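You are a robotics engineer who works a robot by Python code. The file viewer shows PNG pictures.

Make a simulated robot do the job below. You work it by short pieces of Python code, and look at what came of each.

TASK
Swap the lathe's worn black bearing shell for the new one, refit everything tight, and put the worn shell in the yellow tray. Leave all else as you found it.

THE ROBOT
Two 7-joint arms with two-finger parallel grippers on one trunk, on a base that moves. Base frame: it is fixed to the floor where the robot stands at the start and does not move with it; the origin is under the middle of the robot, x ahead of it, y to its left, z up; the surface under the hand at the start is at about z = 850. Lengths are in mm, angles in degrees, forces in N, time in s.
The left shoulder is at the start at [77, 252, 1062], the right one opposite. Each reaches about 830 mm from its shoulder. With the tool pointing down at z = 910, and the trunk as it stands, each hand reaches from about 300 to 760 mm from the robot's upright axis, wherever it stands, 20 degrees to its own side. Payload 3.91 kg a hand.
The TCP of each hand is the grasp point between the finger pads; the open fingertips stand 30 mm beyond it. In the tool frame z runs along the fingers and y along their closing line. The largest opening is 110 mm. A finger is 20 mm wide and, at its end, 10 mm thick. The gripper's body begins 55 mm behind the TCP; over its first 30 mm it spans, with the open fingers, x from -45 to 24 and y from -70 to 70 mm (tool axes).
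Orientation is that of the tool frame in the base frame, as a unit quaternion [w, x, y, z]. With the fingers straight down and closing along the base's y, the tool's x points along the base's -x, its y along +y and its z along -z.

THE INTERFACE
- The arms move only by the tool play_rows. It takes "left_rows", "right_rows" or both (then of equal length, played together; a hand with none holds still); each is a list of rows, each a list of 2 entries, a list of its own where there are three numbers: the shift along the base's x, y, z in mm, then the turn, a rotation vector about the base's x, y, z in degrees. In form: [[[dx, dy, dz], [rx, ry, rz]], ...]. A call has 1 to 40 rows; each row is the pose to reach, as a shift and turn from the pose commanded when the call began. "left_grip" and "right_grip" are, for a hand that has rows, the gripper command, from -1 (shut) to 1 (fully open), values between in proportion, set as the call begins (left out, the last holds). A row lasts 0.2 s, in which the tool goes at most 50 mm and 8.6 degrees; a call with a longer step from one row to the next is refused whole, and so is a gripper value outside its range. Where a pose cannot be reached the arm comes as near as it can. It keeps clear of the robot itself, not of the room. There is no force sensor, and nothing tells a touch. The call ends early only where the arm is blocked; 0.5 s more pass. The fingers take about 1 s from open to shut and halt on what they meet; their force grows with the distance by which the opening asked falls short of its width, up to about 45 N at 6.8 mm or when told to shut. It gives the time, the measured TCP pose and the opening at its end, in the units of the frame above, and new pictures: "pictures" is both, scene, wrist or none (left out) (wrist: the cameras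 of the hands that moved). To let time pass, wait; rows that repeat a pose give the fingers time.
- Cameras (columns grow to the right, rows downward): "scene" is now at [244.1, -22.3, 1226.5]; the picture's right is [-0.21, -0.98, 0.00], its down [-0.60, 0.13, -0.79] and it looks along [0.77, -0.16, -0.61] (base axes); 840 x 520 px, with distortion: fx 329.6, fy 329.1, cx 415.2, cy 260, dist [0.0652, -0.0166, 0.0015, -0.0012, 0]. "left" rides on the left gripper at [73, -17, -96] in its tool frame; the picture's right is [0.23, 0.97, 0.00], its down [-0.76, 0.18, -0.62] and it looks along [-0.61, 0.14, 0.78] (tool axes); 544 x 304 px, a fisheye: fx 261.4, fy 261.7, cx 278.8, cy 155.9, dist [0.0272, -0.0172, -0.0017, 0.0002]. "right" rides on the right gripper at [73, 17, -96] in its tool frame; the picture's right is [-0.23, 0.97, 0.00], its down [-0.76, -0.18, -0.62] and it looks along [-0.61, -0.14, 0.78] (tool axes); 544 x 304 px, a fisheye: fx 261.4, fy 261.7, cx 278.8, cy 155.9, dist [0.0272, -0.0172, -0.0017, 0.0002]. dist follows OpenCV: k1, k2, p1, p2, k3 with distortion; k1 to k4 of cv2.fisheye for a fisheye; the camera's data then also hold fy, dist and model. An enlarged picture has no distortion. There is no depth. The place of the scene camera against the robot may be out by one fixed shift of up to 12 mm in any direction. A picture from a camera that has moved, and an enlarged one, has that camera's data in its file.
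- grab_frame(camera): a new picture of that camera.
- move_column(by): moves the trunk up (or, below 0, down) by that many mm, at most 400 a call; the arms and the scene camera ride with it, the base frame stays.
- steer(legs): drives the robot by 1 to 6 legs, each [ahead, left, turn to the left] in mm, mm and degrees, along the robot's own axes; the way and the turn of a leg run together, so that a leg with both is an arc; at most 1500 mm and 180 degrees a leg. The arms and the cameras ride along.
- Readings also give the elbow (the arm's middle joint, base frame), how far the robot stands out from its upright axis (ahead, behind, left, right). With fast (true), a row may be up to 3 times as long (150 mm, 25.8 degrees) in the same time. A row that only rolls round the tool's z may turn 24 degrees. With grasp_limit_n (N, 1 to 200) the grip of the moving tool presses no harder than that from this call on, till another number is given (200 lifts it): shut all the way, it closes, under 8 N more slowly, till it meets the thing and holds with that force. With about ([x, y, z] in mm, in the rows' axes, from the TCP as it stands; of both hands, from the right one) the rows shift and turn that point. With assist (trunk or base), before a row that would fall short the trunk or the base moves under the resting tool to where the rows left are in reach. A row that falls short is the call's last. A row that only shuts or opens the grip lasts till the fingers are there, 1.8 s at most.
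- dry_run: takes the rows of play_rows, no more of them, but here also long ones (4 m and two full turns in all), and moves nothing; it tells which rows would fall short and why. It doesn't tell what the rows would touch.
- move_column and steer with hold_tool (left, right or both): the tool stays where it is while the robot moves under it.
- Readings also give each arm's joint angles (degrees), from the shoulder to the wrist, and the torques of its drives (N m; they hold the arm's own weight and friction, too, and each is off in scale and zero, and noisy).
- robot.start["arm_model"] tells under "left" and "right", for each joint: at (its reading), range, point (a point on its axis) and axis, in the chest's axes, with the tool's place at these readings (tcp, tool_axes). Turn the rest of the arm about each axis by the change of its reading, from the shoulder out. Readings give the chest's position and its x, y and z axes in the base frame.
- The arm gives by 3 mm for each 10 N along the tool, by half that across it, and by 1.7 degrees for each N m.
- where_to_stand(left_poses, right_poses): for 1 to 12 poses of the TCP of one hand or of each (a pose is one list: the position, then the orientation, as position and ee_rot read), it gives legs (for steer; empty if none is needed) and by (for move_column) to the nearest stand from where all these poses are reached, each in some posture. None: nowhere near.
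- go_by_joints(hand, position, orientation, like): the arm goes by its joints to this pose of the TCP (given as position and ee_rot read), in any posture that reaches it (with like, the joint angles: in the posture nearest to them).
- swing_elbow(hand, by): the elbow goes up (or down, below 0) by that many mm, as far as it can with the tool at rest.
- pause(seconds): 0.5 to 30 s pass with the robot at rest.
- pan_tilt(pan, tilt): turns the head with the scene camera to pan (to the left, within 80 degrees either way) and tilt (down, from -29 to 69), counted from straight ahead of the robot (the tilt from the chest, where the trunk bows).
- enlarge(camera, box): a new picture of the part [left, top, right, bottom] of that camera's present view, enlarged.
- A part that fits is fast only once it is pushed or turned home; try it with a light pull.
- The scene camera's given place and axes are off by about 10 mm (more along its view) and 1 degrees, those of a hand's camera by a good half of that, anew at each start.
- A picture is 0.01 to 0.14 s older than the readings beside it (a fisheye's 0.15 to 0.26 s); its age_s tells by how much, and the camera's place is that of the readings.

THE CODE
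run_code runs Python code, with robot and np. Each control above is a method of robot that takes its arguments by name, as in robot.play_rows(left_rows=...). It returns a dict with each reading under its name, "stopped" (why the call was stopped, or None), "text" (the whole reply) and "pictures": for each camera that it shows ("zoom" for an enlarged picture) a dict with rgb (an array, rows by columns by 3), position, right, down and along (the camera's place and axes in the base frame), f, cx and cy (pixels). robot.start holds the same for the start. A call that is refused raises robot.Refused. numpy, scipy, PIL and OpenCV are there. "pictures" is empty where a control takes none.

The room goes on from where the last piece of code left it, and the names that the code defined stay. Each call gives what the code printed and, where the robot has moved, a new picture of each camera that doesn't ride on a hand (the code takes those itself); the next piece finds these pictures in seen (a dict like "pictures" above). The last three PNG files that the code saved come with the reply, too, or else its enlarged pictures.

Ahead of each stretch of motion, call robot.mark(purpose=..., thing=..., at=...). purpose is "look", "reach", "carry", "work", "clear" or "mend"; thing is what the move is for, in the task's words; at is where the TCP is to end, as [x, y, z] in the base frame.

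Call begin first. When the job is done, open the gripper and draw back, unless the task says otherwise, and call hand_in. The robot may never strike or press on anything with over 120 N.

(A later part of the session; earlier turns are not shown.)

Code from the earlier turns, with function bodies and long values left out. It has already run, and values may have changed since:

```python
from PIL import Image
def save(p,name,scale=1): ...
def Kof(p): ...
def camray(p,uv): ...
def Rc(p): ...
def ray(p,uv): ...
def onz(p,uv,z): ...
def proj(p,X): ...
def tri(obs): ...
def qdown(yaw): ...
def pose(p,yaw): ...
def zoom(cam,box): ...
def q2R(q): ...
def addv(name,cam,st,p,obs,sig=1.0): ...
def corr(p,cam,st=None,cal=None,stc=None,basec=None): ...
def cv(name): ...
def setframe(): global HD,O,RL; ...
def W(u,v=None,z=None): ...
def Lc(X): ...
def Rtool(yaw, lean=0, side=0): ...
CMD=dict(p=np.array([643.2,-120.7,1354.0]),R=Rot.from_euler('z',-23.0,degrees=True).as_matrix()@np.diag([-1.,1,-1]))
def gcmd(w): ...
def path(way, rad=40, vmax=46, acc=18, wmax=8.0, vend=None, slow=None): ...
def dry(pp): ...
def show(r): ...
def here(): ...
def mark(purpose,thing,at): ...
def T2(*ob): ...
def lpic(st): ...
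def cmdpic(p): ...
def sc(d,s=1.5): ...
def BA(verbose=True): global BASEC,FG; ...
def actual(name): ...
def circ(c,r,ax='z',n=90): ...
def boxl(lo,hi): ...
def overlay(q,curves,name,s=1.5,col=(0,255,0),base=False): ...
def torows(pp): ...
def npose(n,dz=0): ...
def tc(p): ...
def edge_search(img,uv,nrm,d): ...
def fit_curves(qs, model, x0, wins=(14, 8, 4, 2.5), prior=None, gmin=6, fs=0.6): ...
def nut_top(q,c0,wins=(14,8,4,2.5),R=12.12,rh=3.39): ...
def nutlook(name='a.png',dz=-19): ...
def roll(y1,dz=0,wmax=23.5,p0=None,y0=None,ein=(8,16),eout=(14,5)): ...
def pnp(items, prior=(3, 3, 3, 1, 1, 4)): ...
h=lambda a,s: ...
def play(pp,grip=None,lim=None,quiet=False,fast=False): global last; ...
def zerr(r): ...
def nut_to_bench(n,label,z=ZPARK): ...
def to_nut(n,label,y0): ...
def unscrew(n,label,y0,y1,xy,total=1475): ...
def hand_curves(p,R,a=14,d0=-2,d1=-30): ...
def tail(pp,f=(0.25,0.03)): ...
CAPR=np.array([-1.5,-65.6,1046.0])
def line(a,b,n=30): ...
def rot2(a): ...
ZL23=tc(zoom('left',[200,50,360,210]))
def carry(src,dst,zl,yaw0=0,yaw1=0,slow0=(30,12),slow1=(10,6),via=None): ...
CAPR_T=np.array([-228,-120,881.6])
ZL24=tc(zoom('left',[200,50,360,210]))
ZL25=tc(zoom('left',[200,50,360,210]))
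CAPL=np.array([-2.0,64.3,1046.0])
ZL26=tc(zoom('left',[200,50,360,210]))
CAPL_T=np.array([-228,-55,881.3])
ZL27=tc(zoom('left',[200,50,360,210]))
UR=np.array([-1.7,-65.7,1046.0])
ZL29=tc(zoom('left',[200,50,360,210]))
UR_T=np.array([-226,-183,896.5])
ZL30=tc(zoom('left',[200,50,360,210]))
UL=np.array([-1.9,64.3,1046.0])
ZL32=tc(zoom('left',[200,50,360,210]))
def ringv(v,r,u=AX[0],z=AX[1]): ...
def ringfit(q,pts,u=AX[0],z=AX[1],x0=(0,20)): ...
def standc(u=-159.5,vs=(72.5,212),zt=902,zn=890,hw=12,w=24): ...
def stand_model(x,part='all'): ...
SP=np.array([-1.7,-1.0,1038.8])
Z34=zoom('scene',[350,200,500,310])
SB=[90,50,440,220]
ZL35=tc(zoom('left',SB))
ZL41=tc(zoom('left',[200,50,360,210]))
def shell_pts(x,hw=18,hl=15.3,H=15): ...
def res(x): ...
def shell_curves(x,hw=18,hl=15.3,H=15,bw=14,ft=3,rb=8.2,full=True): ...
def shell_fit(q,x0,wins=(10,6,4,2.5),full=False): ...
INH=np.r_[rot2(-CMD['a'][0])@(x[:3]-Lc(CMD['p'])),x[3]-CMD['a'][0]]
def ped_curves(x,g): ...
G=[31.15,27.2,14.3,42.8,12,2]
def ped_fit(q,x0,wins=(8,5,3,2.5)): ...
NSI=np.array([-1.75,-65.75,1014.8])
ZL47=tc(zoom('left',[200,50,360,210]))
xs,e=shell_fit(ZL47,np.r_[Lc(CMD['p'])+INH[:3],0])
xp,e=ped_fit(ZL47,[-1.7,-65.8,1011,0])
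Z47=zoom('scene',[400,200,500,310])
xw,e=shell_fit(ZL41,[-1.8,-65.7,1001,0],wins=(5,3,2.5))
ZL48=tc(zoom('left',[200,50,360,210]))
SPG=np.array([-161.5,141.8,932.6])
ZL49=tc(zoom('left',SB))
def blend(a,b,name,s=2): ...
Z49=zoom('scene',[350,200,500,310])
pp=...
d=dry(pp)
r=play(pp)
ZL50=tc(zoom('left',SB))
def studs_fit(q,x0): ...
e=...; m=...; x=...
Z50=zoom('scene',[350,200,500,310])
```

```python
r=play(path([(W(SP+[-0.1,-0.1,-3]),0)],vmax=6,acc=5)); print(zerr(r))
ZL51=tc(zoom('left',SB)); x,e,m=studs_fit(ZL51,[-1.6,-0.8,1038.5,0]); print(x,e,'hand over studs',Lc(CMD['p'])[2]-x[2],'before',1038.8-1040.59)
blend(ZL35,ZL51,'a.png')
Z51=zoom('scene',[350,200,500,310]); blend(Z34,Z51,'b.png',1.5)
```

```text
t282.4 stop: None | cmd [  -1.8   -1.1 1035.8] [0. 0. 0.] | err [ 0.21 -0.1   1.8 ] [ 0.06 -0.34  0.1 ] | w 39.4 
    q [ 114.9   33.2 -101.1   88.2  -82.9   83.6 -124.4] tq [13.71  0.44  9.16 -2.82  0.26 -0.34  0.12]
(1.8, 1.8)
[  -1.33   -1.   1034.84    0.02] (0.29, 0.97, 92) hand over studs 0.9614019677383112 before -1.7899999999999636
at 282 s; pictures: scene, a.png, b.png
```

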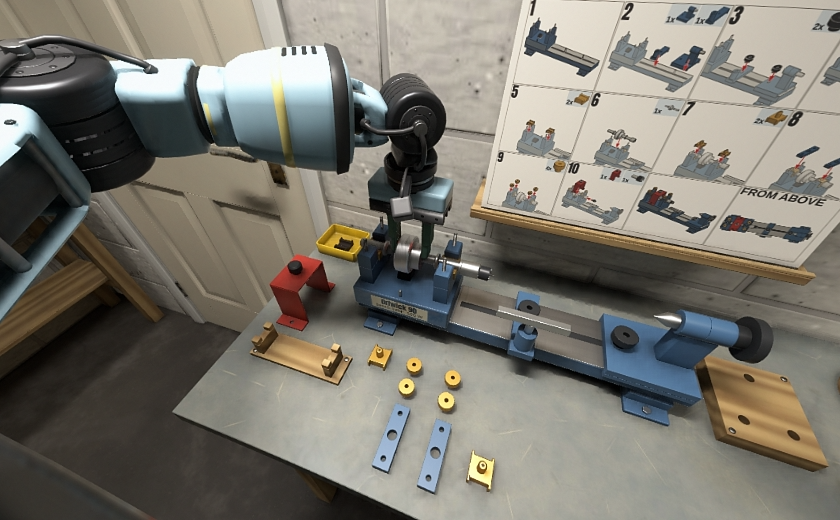

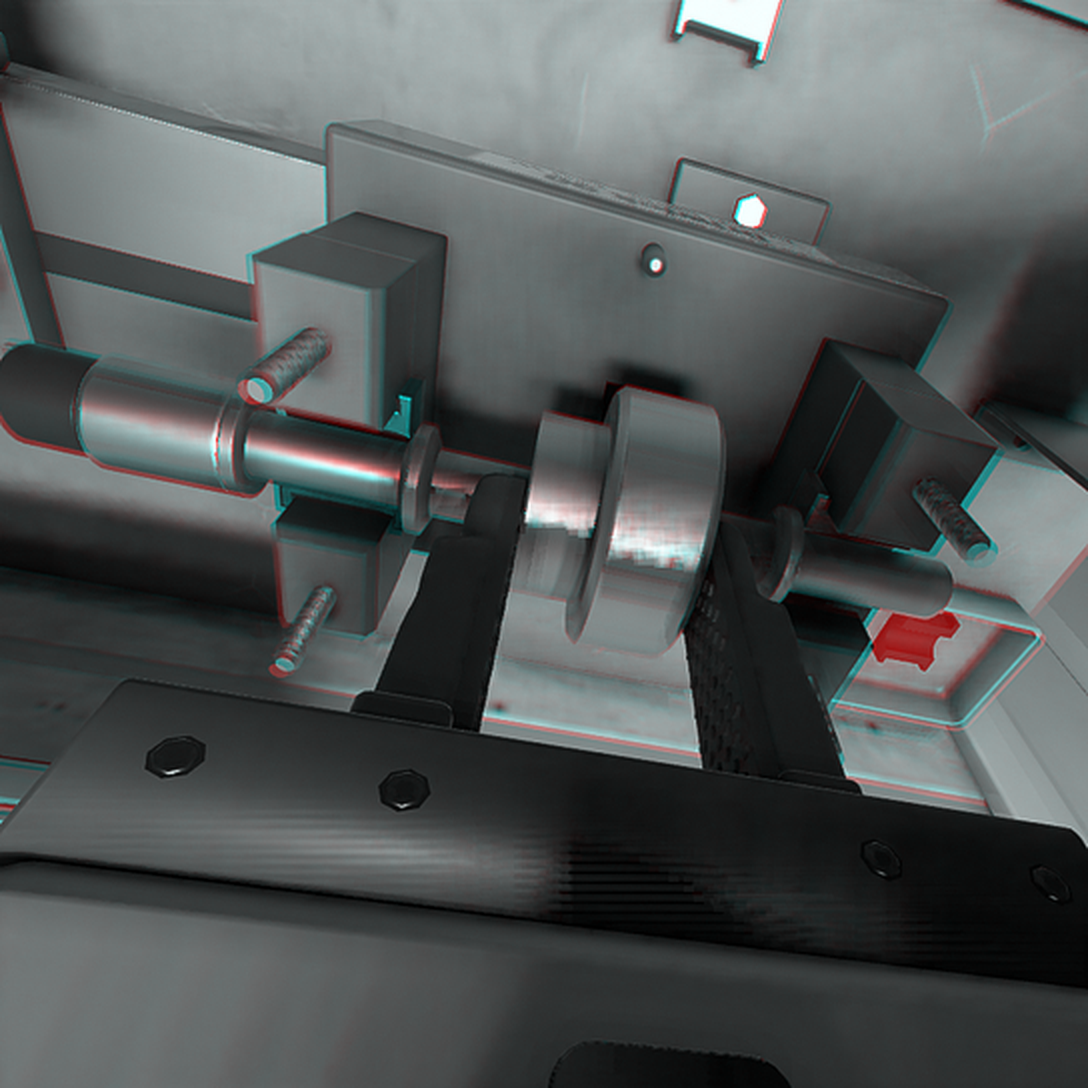

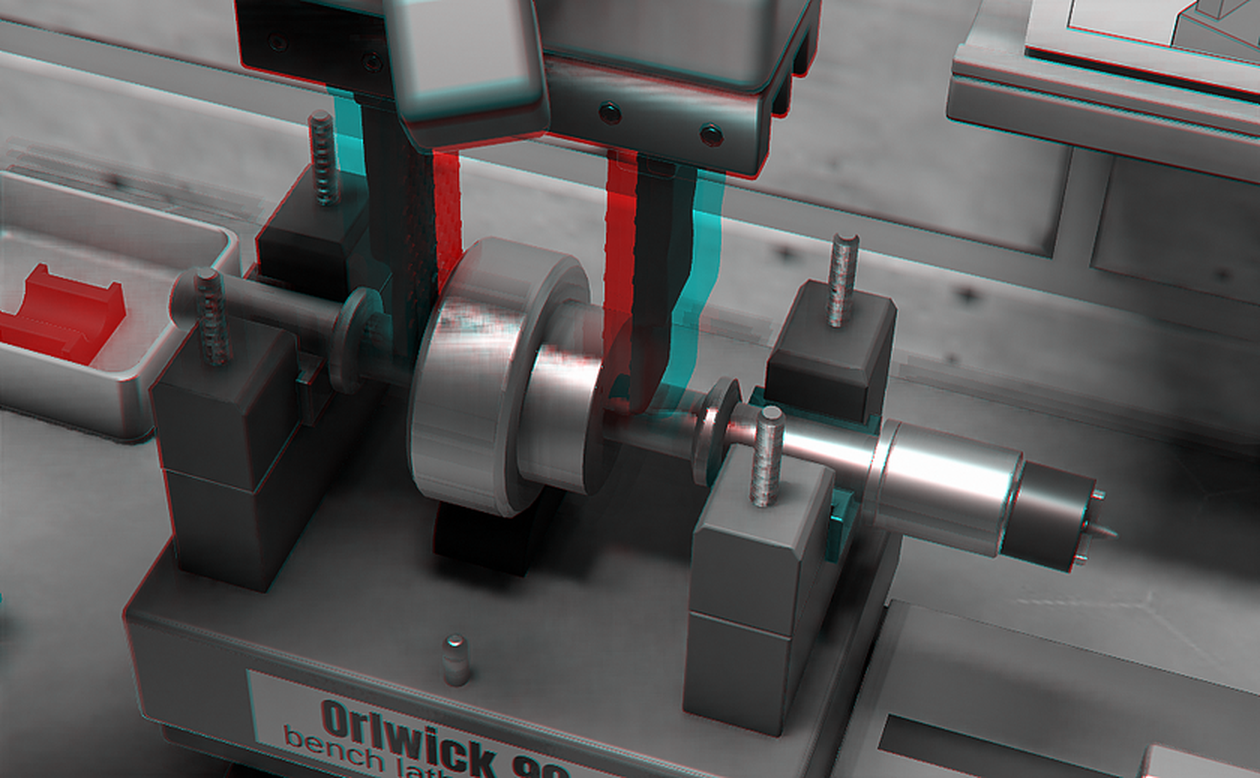

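```python
mark('clear','the spindle',CMD['p']+[0,0,60])
r=play([here()],grip=53)
ZL52=tc(zoom('left',SB)); x,e,m=studs_fit(ZL52,[-1.6,-0.8,1040.5,0]); print(x,e)
ULG=np.array([-120,12.2,896.6])
mark('reach','the left upper shell',W(ULG))
pp=path([(W(SP[0],SP[1],1090),0),(W(-120,12,1085),0),(W(ULG),0)],rad=[25,55],slow=[(0,20,20),(-22,0,12)])
d=dry(pp); assert d.startswith('every'),d
r=play(pp[:4],quiet=True) if False else None
r=play(pp)
r=play([here()],grip=0)
ZL53=tc(zoom('left',[200,50,360,210])); blend(ZL32,ZL53,'a.png',1.6)
def ushell_curves(x):
    u,v,z,a=x[:4]; hw,hl,bw,ft,H=18.1,15.5,14,3,14; E=[]
    for t_ in (-1,1):
        E+=[line([-hw,t_*hl,0],[-bw+2,t_*hl,0],8),line([-hw,t_*(hl-ft),-1],[-hw,t_*(hl-ft),-H+1],8),line([-hw,t_*hl,-1],[-hw,t_*hl,-H+1],8),line([-hw,t_*(hl-.4),-H],[-hw,t_*(hl-ft+.4),-H],5)]
    E+=[line([-bw,-hl+ft+1,-H],[-bw,hl-ft-1,-H],16),circ([0,0,17],2.0,n=24)]
    return [e@rot2(a).T+[u,v,z] for e in E]
def ushell_fit(q,c):
    x,e=fit_curves([q],ushell_curves,np.r_[c+[0,0,-32.6],0],(10,6,4,2.5),prior=[2,2,2,5]); return x-np.r_[c,0],e,x
for q,c in ((ZL29,UR),(ZL30,UR_T),(ZL32,UL),(ZL53,ULG)): d_,e,x=ushell_fit(q,c); print(d_,e)
overlay(ZL53,ushell_curves(x),'b.png',1.6)
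```

```text
t283.0 stop: None | cmd [  -1.8   -1.1 1035.8] [0. 0. 0.] | err [0.12 0.94 1.2 ] [-0.03 -0.47  0.22] | w 53.0 
    q [ 114.8   33.1 -101.2   88.2  -83.1   83.5 -124.4] tq [12.07  0.02  6.99 -3.14 -0.09 -0.39  0.05]
[  -1.26   -0.36 1039.1    -0.05] (0.32, 0.95, 92)
t286.3 stop: None | cmd [-120.    12.2  896.6] [0. 0. 0.] | err [0.18 1.54 0.7 ] [-0.05 -0.36  0.22] | w 53.0 
    q [ 103.9   42.4 -110.7  112.7 -101.3   70.  -105.7] tq [10.44  1.12  7.   -0.89  0.11 -0.41 -0.03]
t287.1 stop: None | cmd [-120.    12.2  896.6] [0. 0. 0.] | err [0.08 1.51 0.6 ] [-0.05 -0.36  0.22] | w 10.8 
    q [ 103.9   42.4 -110.7  112.7 -101.3   70.  -105.7] tq [10.67  1.54  7.17 -0.64  0.05 -0.37  0.  ]
[  0.24  -0.09 -32.74   0.1 ] (0.3, 0.84, 86)
[  0.38  -0.08 -32.84  -0.13] (0.21, 0.94, 102)
[  0.42  -0.07 -32.56  -0.19] (0.26, 0.86, 85)
[ -0.15  -0.01 -33.76  -0.12] (0.25, 0.94, 101)
at 287 s; pictures: scene, a.png, b.png
```

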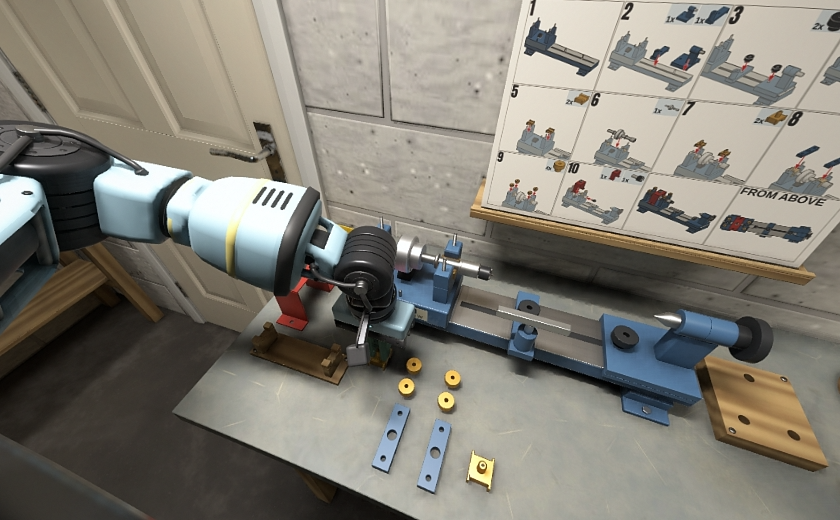

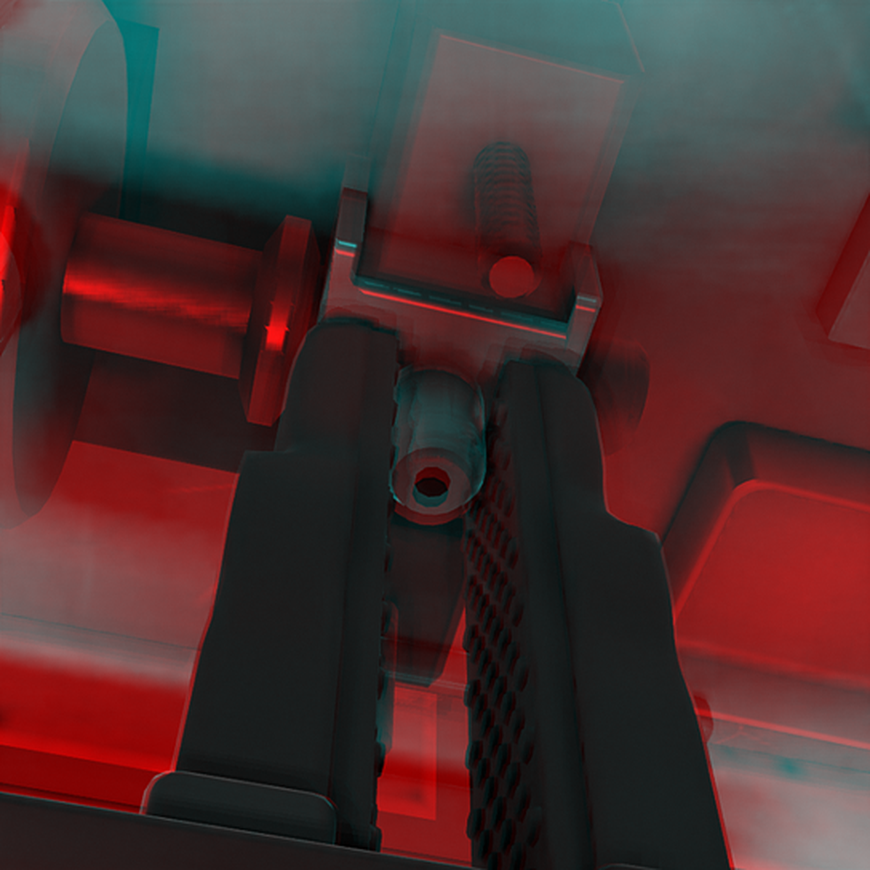

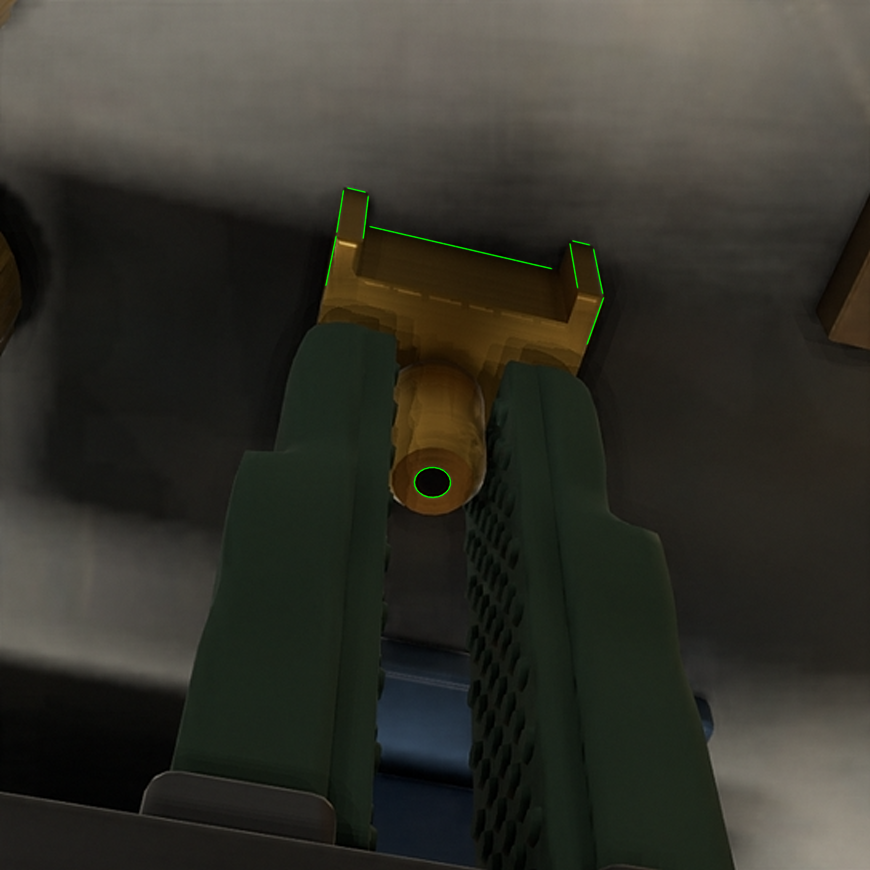

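```python
def put_back(label,tgt,zl,via,slow=32,press=2.5,vs=8,yaw=0):
    mark('carry',label,W(tgt))
    pp=path(via+[(W(tgt[0],tgt[1],zl),yaw),(W(tgt-[0,0,press]),yaw)],rad=[55]*len(via)+[12],slow=[(0,10,14),(-slow-14,-slow,16),(-slow,0,vs)])
    d=dry(pp); assert d.startswith('every'),d
    r=play(tail(pp,f=(0.2,))); print(zerr(r)); return r
r=put_back('the left upper shell',np.array([-1.35,64.25,1047.2]),1108,[(W(-120,12,1104),0)],slow=26)
ZL54=tc(zoom('left',[200,50,360,210]))
d_,e,xs=ushell_fit(ZL54,Lc(CMD['p'])); xp,e2=ped_fit(ZL54,[-1.7,64.3,1010,0]); print(xs,e,xp,e2,'top over posts',xs[2]-xp[2])
print('before',ushell_fit(ZL32,UL)[2],ped_fit(ZL32,[-1.7,64.3,1013.3,0]))
overlay(ZL54,ushell_curves(xs)+ped_curves(xp,G),'a.png',1.6)
Z54=zoom('scene',[350,200,500,310]); save(Z54,'b.png')
```

```text
t290.5 stop: None | cmd [  -1.35   64.25 1044.7 ] [0. 0. 0.] | err [ 0.37 -0.5   2.4 ] [-0.05 -0.36  0.22] | w 10.8 
    q [ 115.6   41.5 -100.9   89.7  -83.3   85.  -131. ] tq [10.72 -0.9   6.72 -3.28  0.12 -0.4   0.  ]
(2.4, 1.9)
[  -1.64   64.13 1011.13   -0.11] (0.32, 0.87, 85) [  -0.96   64.69 1010.14   -0.29] (0.7, 0.61, 109) top over posts 0.9903452493286977
before [  -1.48   64.23 1013.44   -0.19] (array([  -0.74,   64.55, 1011.48,   -0.18]), (0.4, 0.87, 106))
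at 291 s; pictures: scene, a.png, b.png
```

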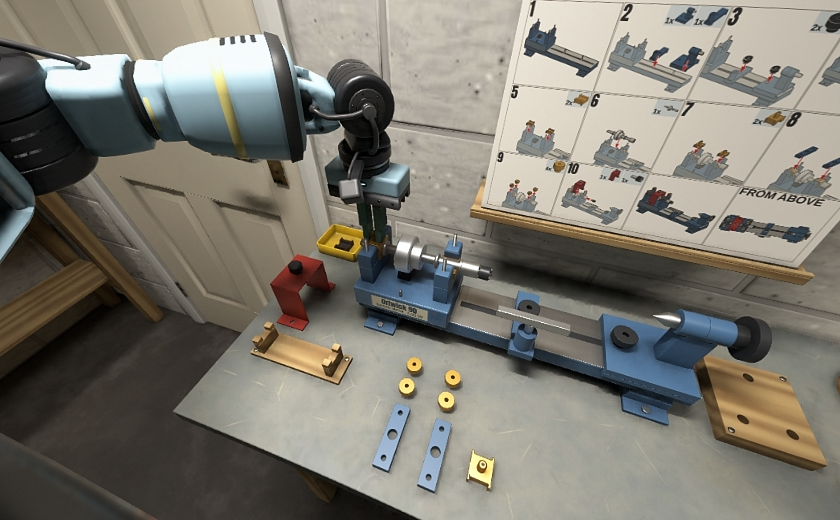

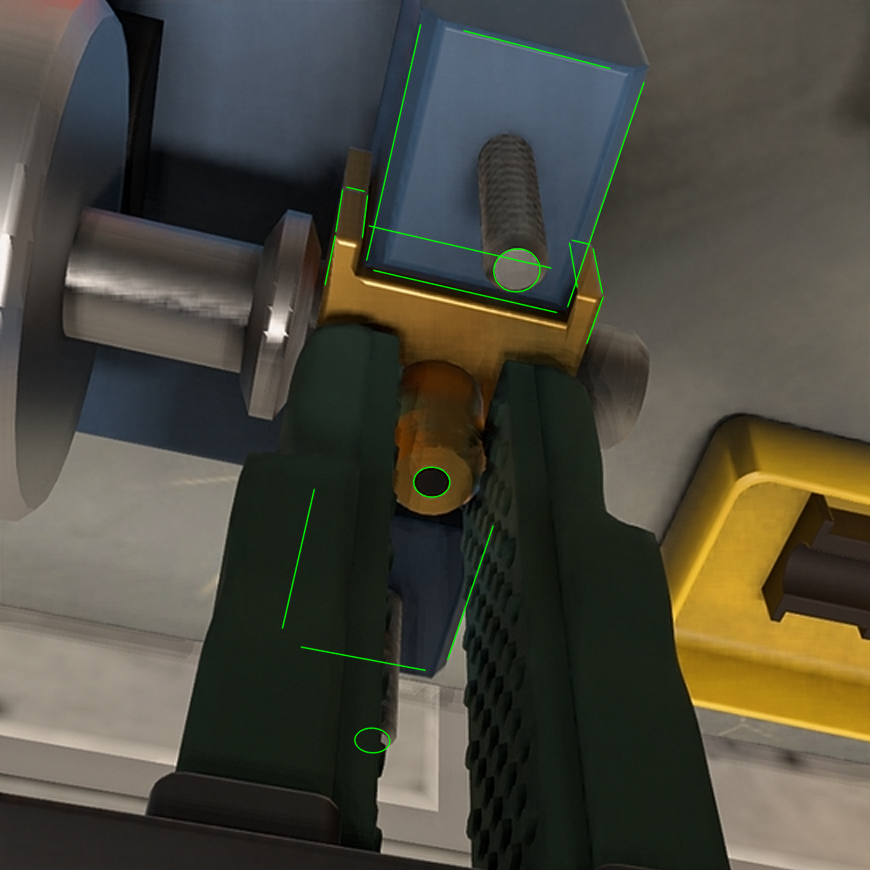

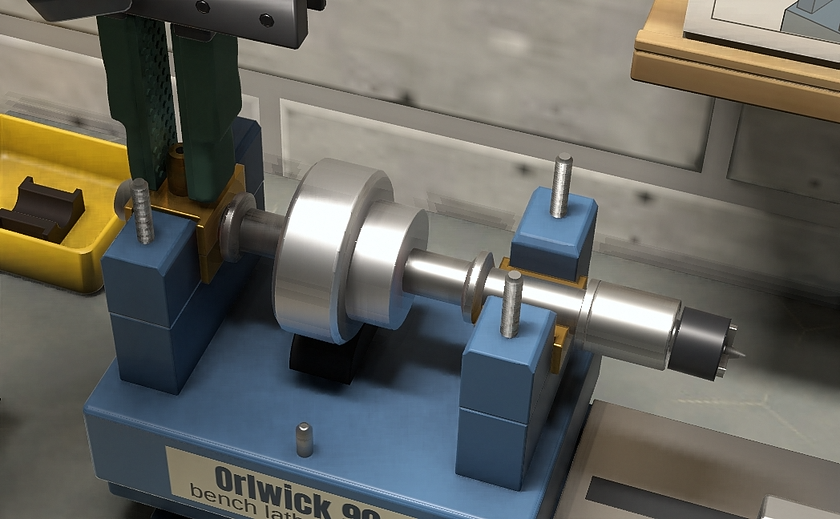

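```python
mark('clear','the left upper shell',CMD['p']+[0,0,50])
r=play([here()],grip=30,quiet=True)
URG=np.array([-226,-183,896.5])
mark('reach','the right upper shell',W(URG))
c=Lc(CMD['p'])
pp=path([(W(c[0],c[1],1098),0),(W(-130,-60,1092),0),(W(-226,-183,985),0),(W(URG),0)],rad=[20,60,50],slow=[(0,15,20),(-22,0,12)])
d=dry(pp); assert d.startswith('every'),d
r=play(pp)
r=play([here()],grip=0)
ZL55=tc(zoom('left',[200,50,360,210])); d_,e,x=ushell_fit(ZL55,URG); print(d_,e)
overlay(ZL55,ushell_curves(x),'b.png',1.4)
assert abs(d_[3])<1.5 and abs(d_[0])<2 and e[1]>0.8
tgt=np.array([-1.5,-65.85,1013.3])-d_[:3]; print(tgt)
r=put_back('the right upper shell',tgt,1108,[(W(-224,-181,985),0),(W(-130,-125,1102),0)],slow=26)
ZL56=tc(zoom('left',[200,50,360,210])); blend(ZL29,ZL56,'a.png',1.6)
Z56=zoom('scene',[350,200,500,310]); save(Z56,'c.png')
```

```text
t294.5 stop: None | cmd [-226.  -183.   896.5] [0. 0. 0.] | err [0.28 0.59 0.  ] [-0.09 -0.13  0.22] | w 29.9 
    q [ 104.7    9.  -112.3  113.5 -101.3   70.1  -71.5] tq [10.57  1.03  7.07 -0.95 -0.11 -0.45 -0.04]
t295.5 stop: None | cmd [-226.  -183.   896.5] [0. 0. 0.] | err [0.32 0.5  0.  ] [-0.07 -0.25  0.22] | w 10.7 
    q [ 104.7    9.  -112.2  113.5 -101.4   70.2  -71.5] tq [10.36  0.07  6.96 -0.46  0.03 -0.37  0.  ]
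[  0.2   -0.04 -33.63   0.07] (0.33, 0.84, 102)
[  -1.7   -65.81 1046.93]
t299.0 stop: None | cmd [  -1.7   -65.81 1044.43] [0. 0. 0.] | err [0.85 1.15 1.77] [-0.07 -0.25  0.22] | w 10.7 
    q [ 115.1   24.  -100.2   83.4  -81.4   84.2 -120.2] tq [11.69  0.39  6.4  -3.12  0.19 -0.42 -0.05]
(1.8, 3.2)
at 299 s; pictures: scene, b.png, a.png, c.png
```

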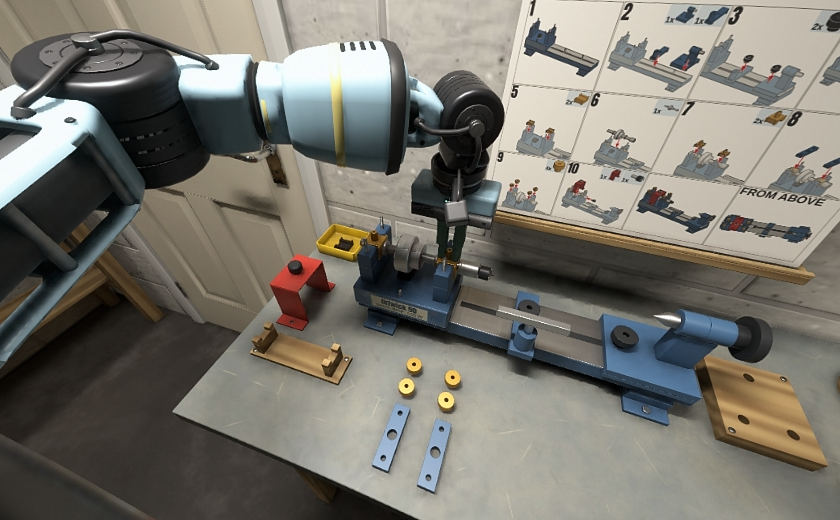

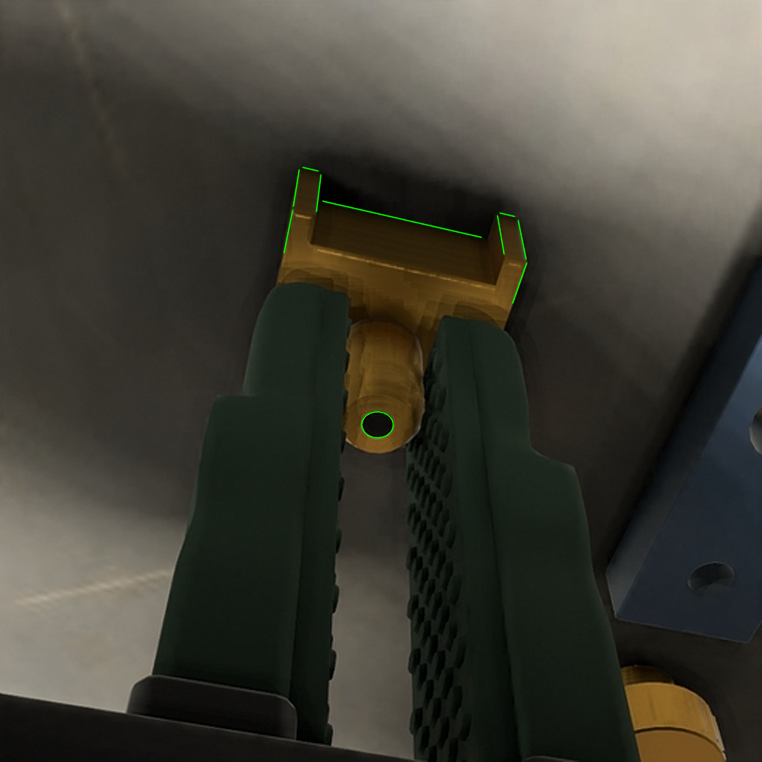

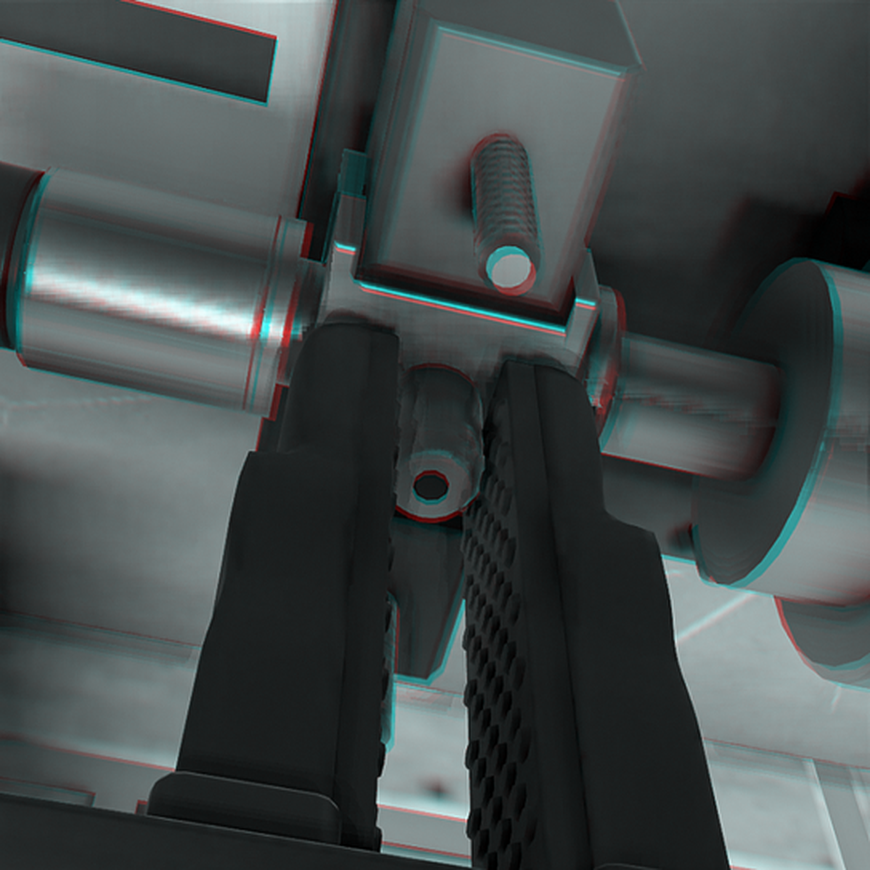

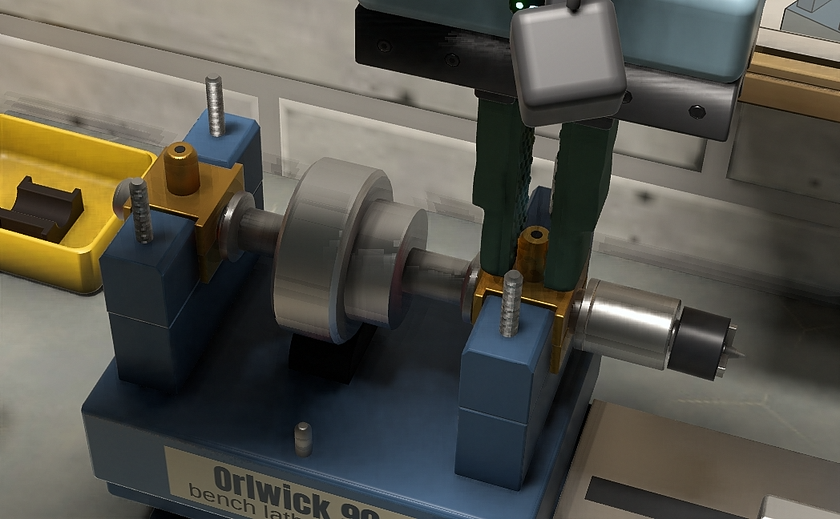

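```python
def cap_curves(x):
    u,v,z,a=x[:4]; hl,hw=43,12
    E=[line([-hl,-hw+1,-12],[-hl,hw-1,-12],12),line([-hl+1,-hw,0],[-16,-hw,0],14),line([-hl+1,hw,0],[-16,hw,0],14),line([hl,-hw+5,0],[hl,hw-1,0],10),circ([-31.15,0,0],3.9,n=30),circ([0,0,0],7,n=40),line([25,hw,0],[hl-1,hw,0],10)]
    return [e@rot2(a).T+[u,v,z] for e in E]
def cap_fit(q,c):
    x,e=fit_curves([q],cap_curves,np.r_[c+[0,0,-20.5],0],(10,6,4,2.5),prior=[2,2,2,5]); return x-np.r_[c,0],e,x
for q,c in ((ZL23,CAPR),(ZL24,CAPR_T),(ZL25,CAPR_T),(ZL26,CAPL),(ZL27,CAPL_T)): print(cap_fit(q,c)[:2])
mark('clear','the right upper shell',CMD['p']+[0,0,50])
r=play([here()],grip=40,quiet=True)
mark('reach','the right bearing cap',W(CAPR_T))
c=Lc(CMD['p']); CG=CAPR_T+[0,0,0.4]
pp=path([(W(c[0],c[1],1098),0),(W(-140,-100,1090),0),(W(-228,-120,985),0),(W(CG),0)],rad=[20,60,50],slow=[(0,15,20),(-22,0,12)])
d=dry(pp); assert d.startswith('every'),d
r=play(pp)
r=play([here()],grip=0)
ZL57=tc(zoom('left',[200,50,360,210])); d_,e,x=cap_fit(ZL57,CG); print(d_,e)
overlay(ZL57,cap_curves(x),'a.png',1.5)
```

```text
(array([ -0.66,  -0.22, -19.3 ,  -0.26]), (0.41, 0.69, 134))
(array([ -0.29,  -0.13, -19.69,  -0.24]), (0.43, 0.86, 133))
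(array([ -0.57,  -0.04, -19.63,  -0.17]), (0.36, 0.81, 124))
(array([  0.17,  -0.1 , -19.73,  -0.35]), (0.53, 0.72, 133))
(array([  0.38,  -0.15, -19.75,  -0.17]), (0.39, 0.72, 125))
t302.8 stop: None | cmd [-228. -120.  882.] [0. 0. 0.] | err [ 0.22  0.85 -0.3 ] [ 0.04 -0.23  0.1 ] | w 39.8 
    q [ 102.2   19.7 -114.5  120.8 -107.7   70.2  -73.2] tq [10.18  1.1   6.63  0.73  0.   -0.44  0.08]
t303.4 stop: None | cmd [-228. -120.  882.] [0. 0. 0.] | err [ 0.56 -0.84 -0.4 ] [ 0.04 -0.23  0.22] | w 23.8 
    q [ 102.3   19.7 -114.5  120.9 -107.6   70.2  -73.2] tq [ 9.71  0.07  6.34 -0.08  0.14 -0.34  0.03]
[  0.73  -0.26 -20.14  -0.07] (0.42, 0.79, 127)
at 303 s; pictures: scene, a.png
```

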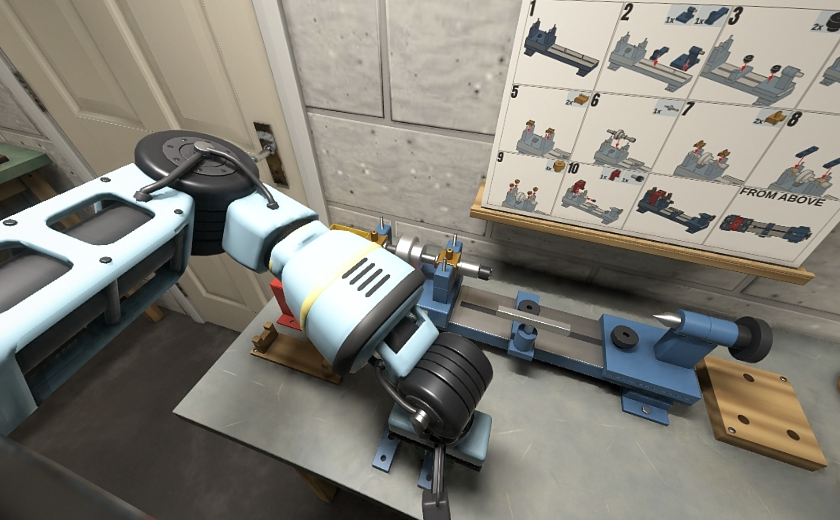

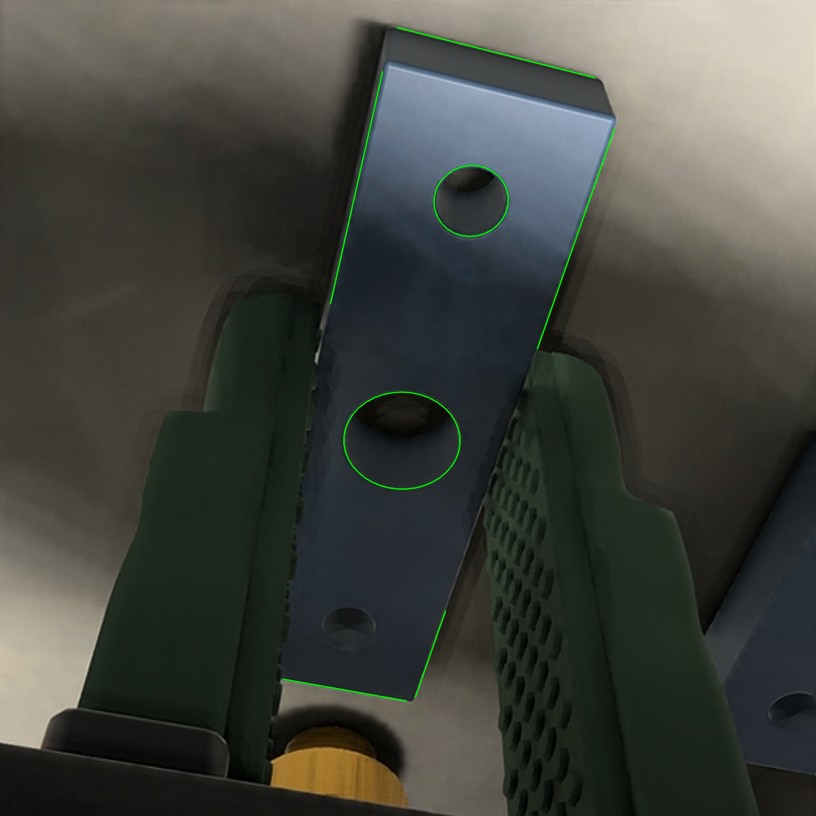

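```python
def cap_on(label,tgt,via):
    mark('carry',label,W(tgt))
    pp=path(via+[(W(tgt[0],tgt[1],1098),0),(W(tgt+[0,0,21.5]),0)],rad=[55]*len(via)+[10],slow=[(0,10,14),(-16,0,6)])
    d=dry(pp); assert d.startswith('every'),d
    r=play(pp); ze=zerr(r); print(ze)
    z=tc(zoom('left',[200,40,360,210])); save(z,'b.png',1.4)
    assert np.mean(ze)<2.5
    r=play(tail(path([(W(tgt-[0,0,2.5]),0)],vmax=9,acc=6),f=(0.2,))); print(zerr(r))
cap_on('the right bearing cap',np.array([-2.5,-65.65,1046.4]),[(W(-226,-120,985),0),(W(-150,-105,1094),0)])
ZL58=tc(zoom('left',[200,50,360,210])); blend(ZL23,ZL58,'a.png',1.6)
Z58=zoom('scene',[350,200,500,310]); save(Z58,'c.png')
```

```text
t306.5 stop: None | cmd [  -2.5   -65.65 1067.9 ] [0. 0. 0.] | err [2.21 0.67 0.4 ] [-0.07 -0.25  0.22] | w 23.8 
    q [ 116.3   24.1  -98.6   83.1  -80.5   86.6 -120.3] tq [14.13  0.53  8.1  -3.4  -0.06 -0.41  0.1 ]
(0.4, 0.4)
t307.7 stop: None | cmd [  -2.5   -65.65 1043.9 ] [0. 0. 0.] | err [0.91 0.7  1.3 ] [ 0.04 -0.23  0.22] | w 23.8 
    q [ 114.2   24.   -99.4   83.4  -82.1   84.7 -120. ] tq [11.85  0.66  6.82 -2.58 -0.25 -0.73  0.2 ]
(1.3, 2.9)
at 308 s; pictures: scene, b.png, a.png, c.png
```

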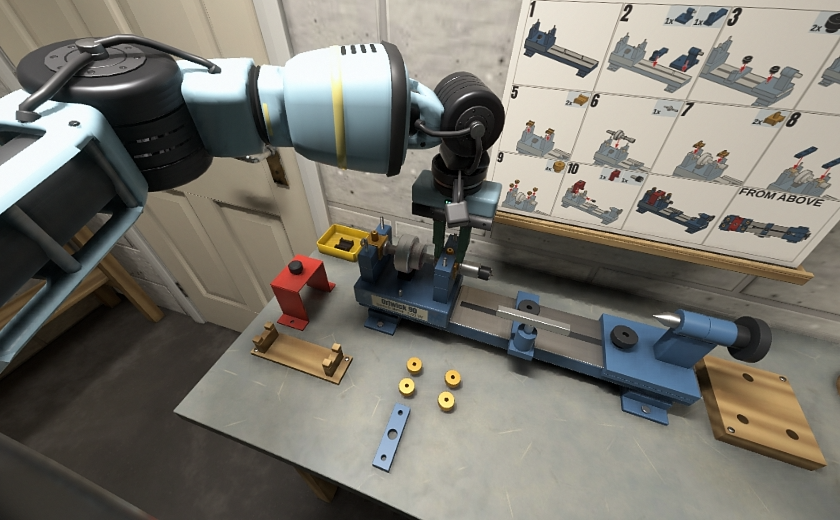

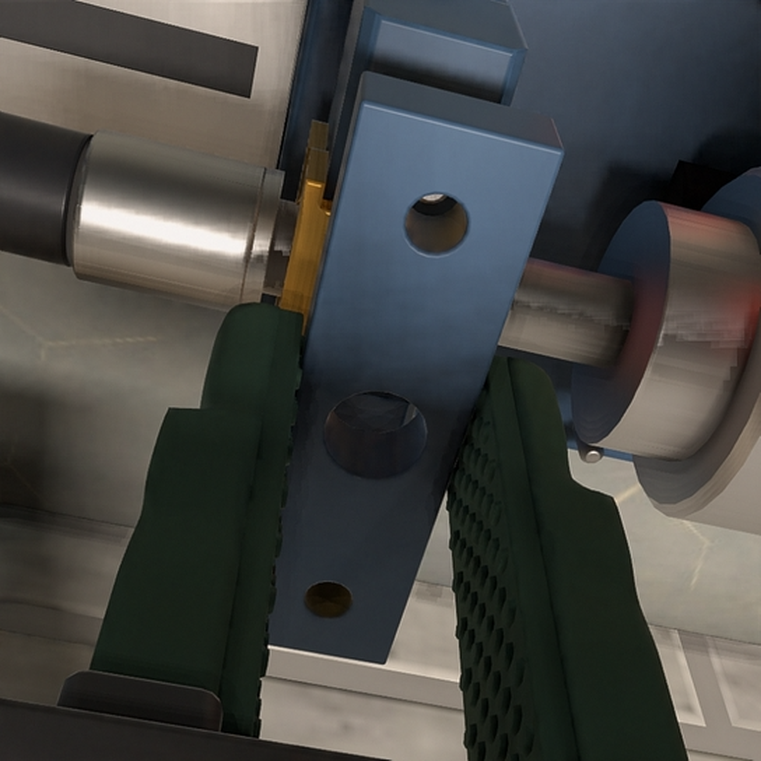

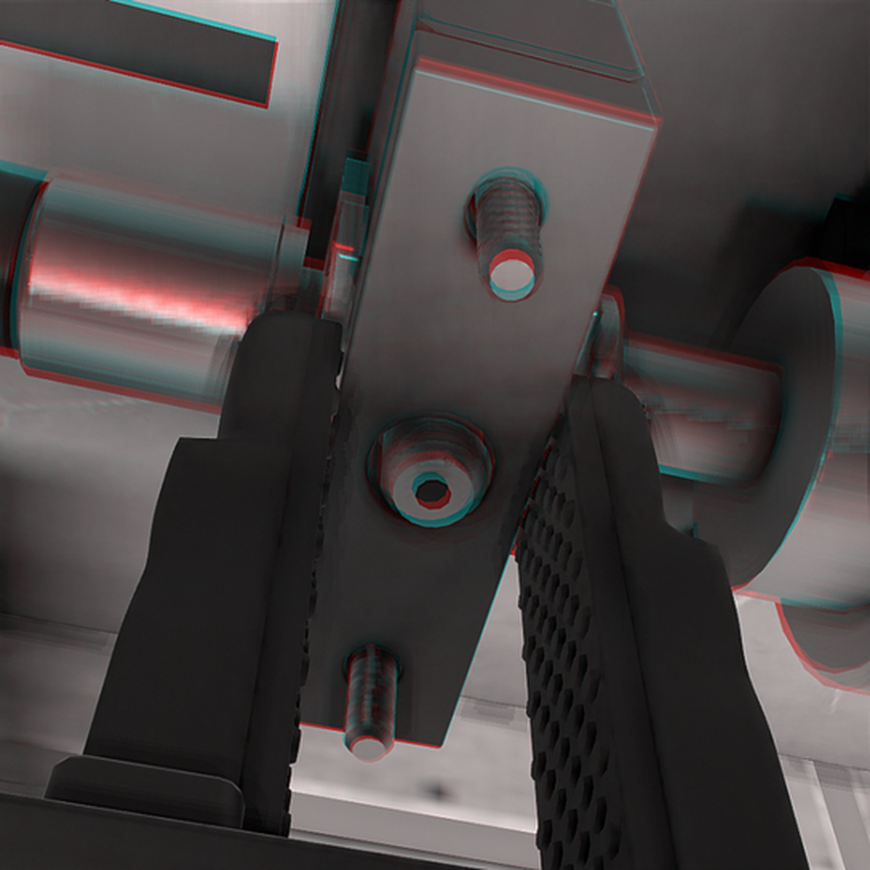

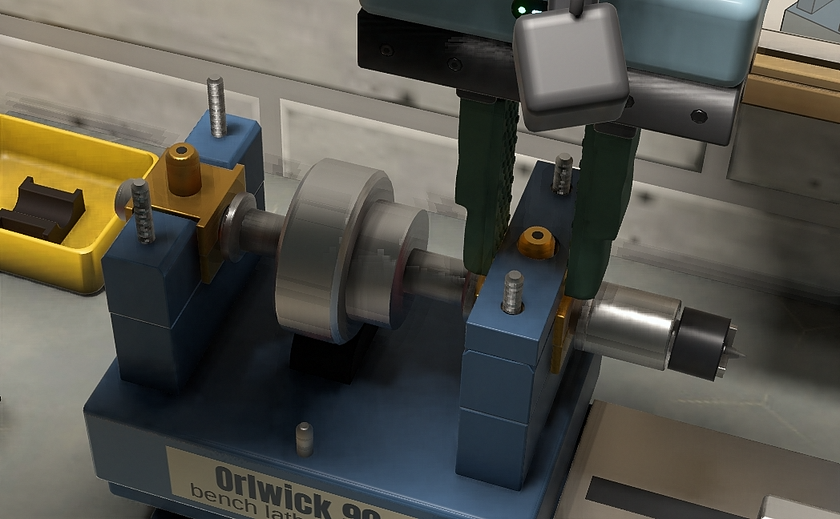

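```python
mark('clear','the right bearing cap',CMD['p']+[0,0,50])
r=play([here()],grip=40,quiet=True)
ZL59=tc(zoom('left',[200,50,360,210]))
c=Lc(CMD['p']); CG=CAPL_T+[0.3,0,0.6]
mark('reach','the left bearing cap',W(CG))
pp=path([(W(c[0],c[1],1098),0),(W(-140,-60,1090),0),(W(-227.7,-55,980),0),(W(CG),0)],rad=[20,60,50],slow=[(0,15,20),(-22,0,12)])
d=dry(pp); assert d.startswith('every'),d
r=play(pp)
r=play([here()],grip=0)
ZL60=tc(zoom('left',[200,50,360,210])); d_,e,x=cap_fit(ZL60,CG); print(d_,e)
assert abs(d_[3])<1 and abs(d_[0])<2.5 and e[1]>0.65
tgt=np.array([-1.8,64.2,1026.2])-d_[:3]; print(tgt)
cap_on('the left bearing cap',tgt,[(W(-226,-54,980),0),(W(-140,-10,1094),0)])
ZL61=tc(zoom('left',[200,50,360,210])); blend(ZL26,ZL61,'a.png',1.6)
Z61=zoom('scene',[350,200,500,310]); save(Z61,'c.png')
```

```text
t311.4 stop: None | cmd [-227.7  -55.   881.9] [0. 0. 0.] | err [-0.14  1.94 -0.2 ] [ 0.04 -0.23  0.22] | w 39.3 
    q [ 101.6   32.6 -115.3  127.8 -111.4   71.1  -78.6] tq [ 9.    1.69  6.22  1.05 -0.07 -0.48 -0.02]
t311.9 stop: None | cmd [-227.7  -55.   881.9] [0. 0. 0.] | err [-0.09  2.07 -0.3 ] [ 0.04 -0.23  0.1 ] | w 23.6 
    q [ 101.6   32.6 -115.3  127.8 -111.5   71.   -78.6] tq [ 9.34  1.14  6.17  0.76  0.22 -0.44 -0.04]
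[  0.68  -0.14 -19.79  -0.21] (0.4, 0.75, 130)
[  -2.48   64.34 1045.99]
t315.1 stop: None | cmd [  -2.48   64.34 1067.49] [0. 0. 0.] | err [ 2.04  0.49 -0.99] [ 0.04 -0.23  0.22] | w 23.6 
    q [ 118.3   41.4 -101.1   89.5  -81.2   86.7 -131.3] tq [12.88 -1.05  8.18 -3.2  -0.09 -0.41  0.08]
(-1.0, 0.8)
t316.2 stop: None | cmd [  -2.48   64.34 1043.49] [0. 0. 0.] | err [1.19 1.01 2.91] [ 0.04 -0.23  0.22] | w 23.6 
    q [ 116.1   41.4 -101.7   89.7  -82.8   84.7 -131.1] tq [10.57 -0.5   6.75 -1.65  0.56 -0.31  0.07]
(2.9, 2.4)
at 316 s; pictures: scene, b.png, a.png, c.png
```

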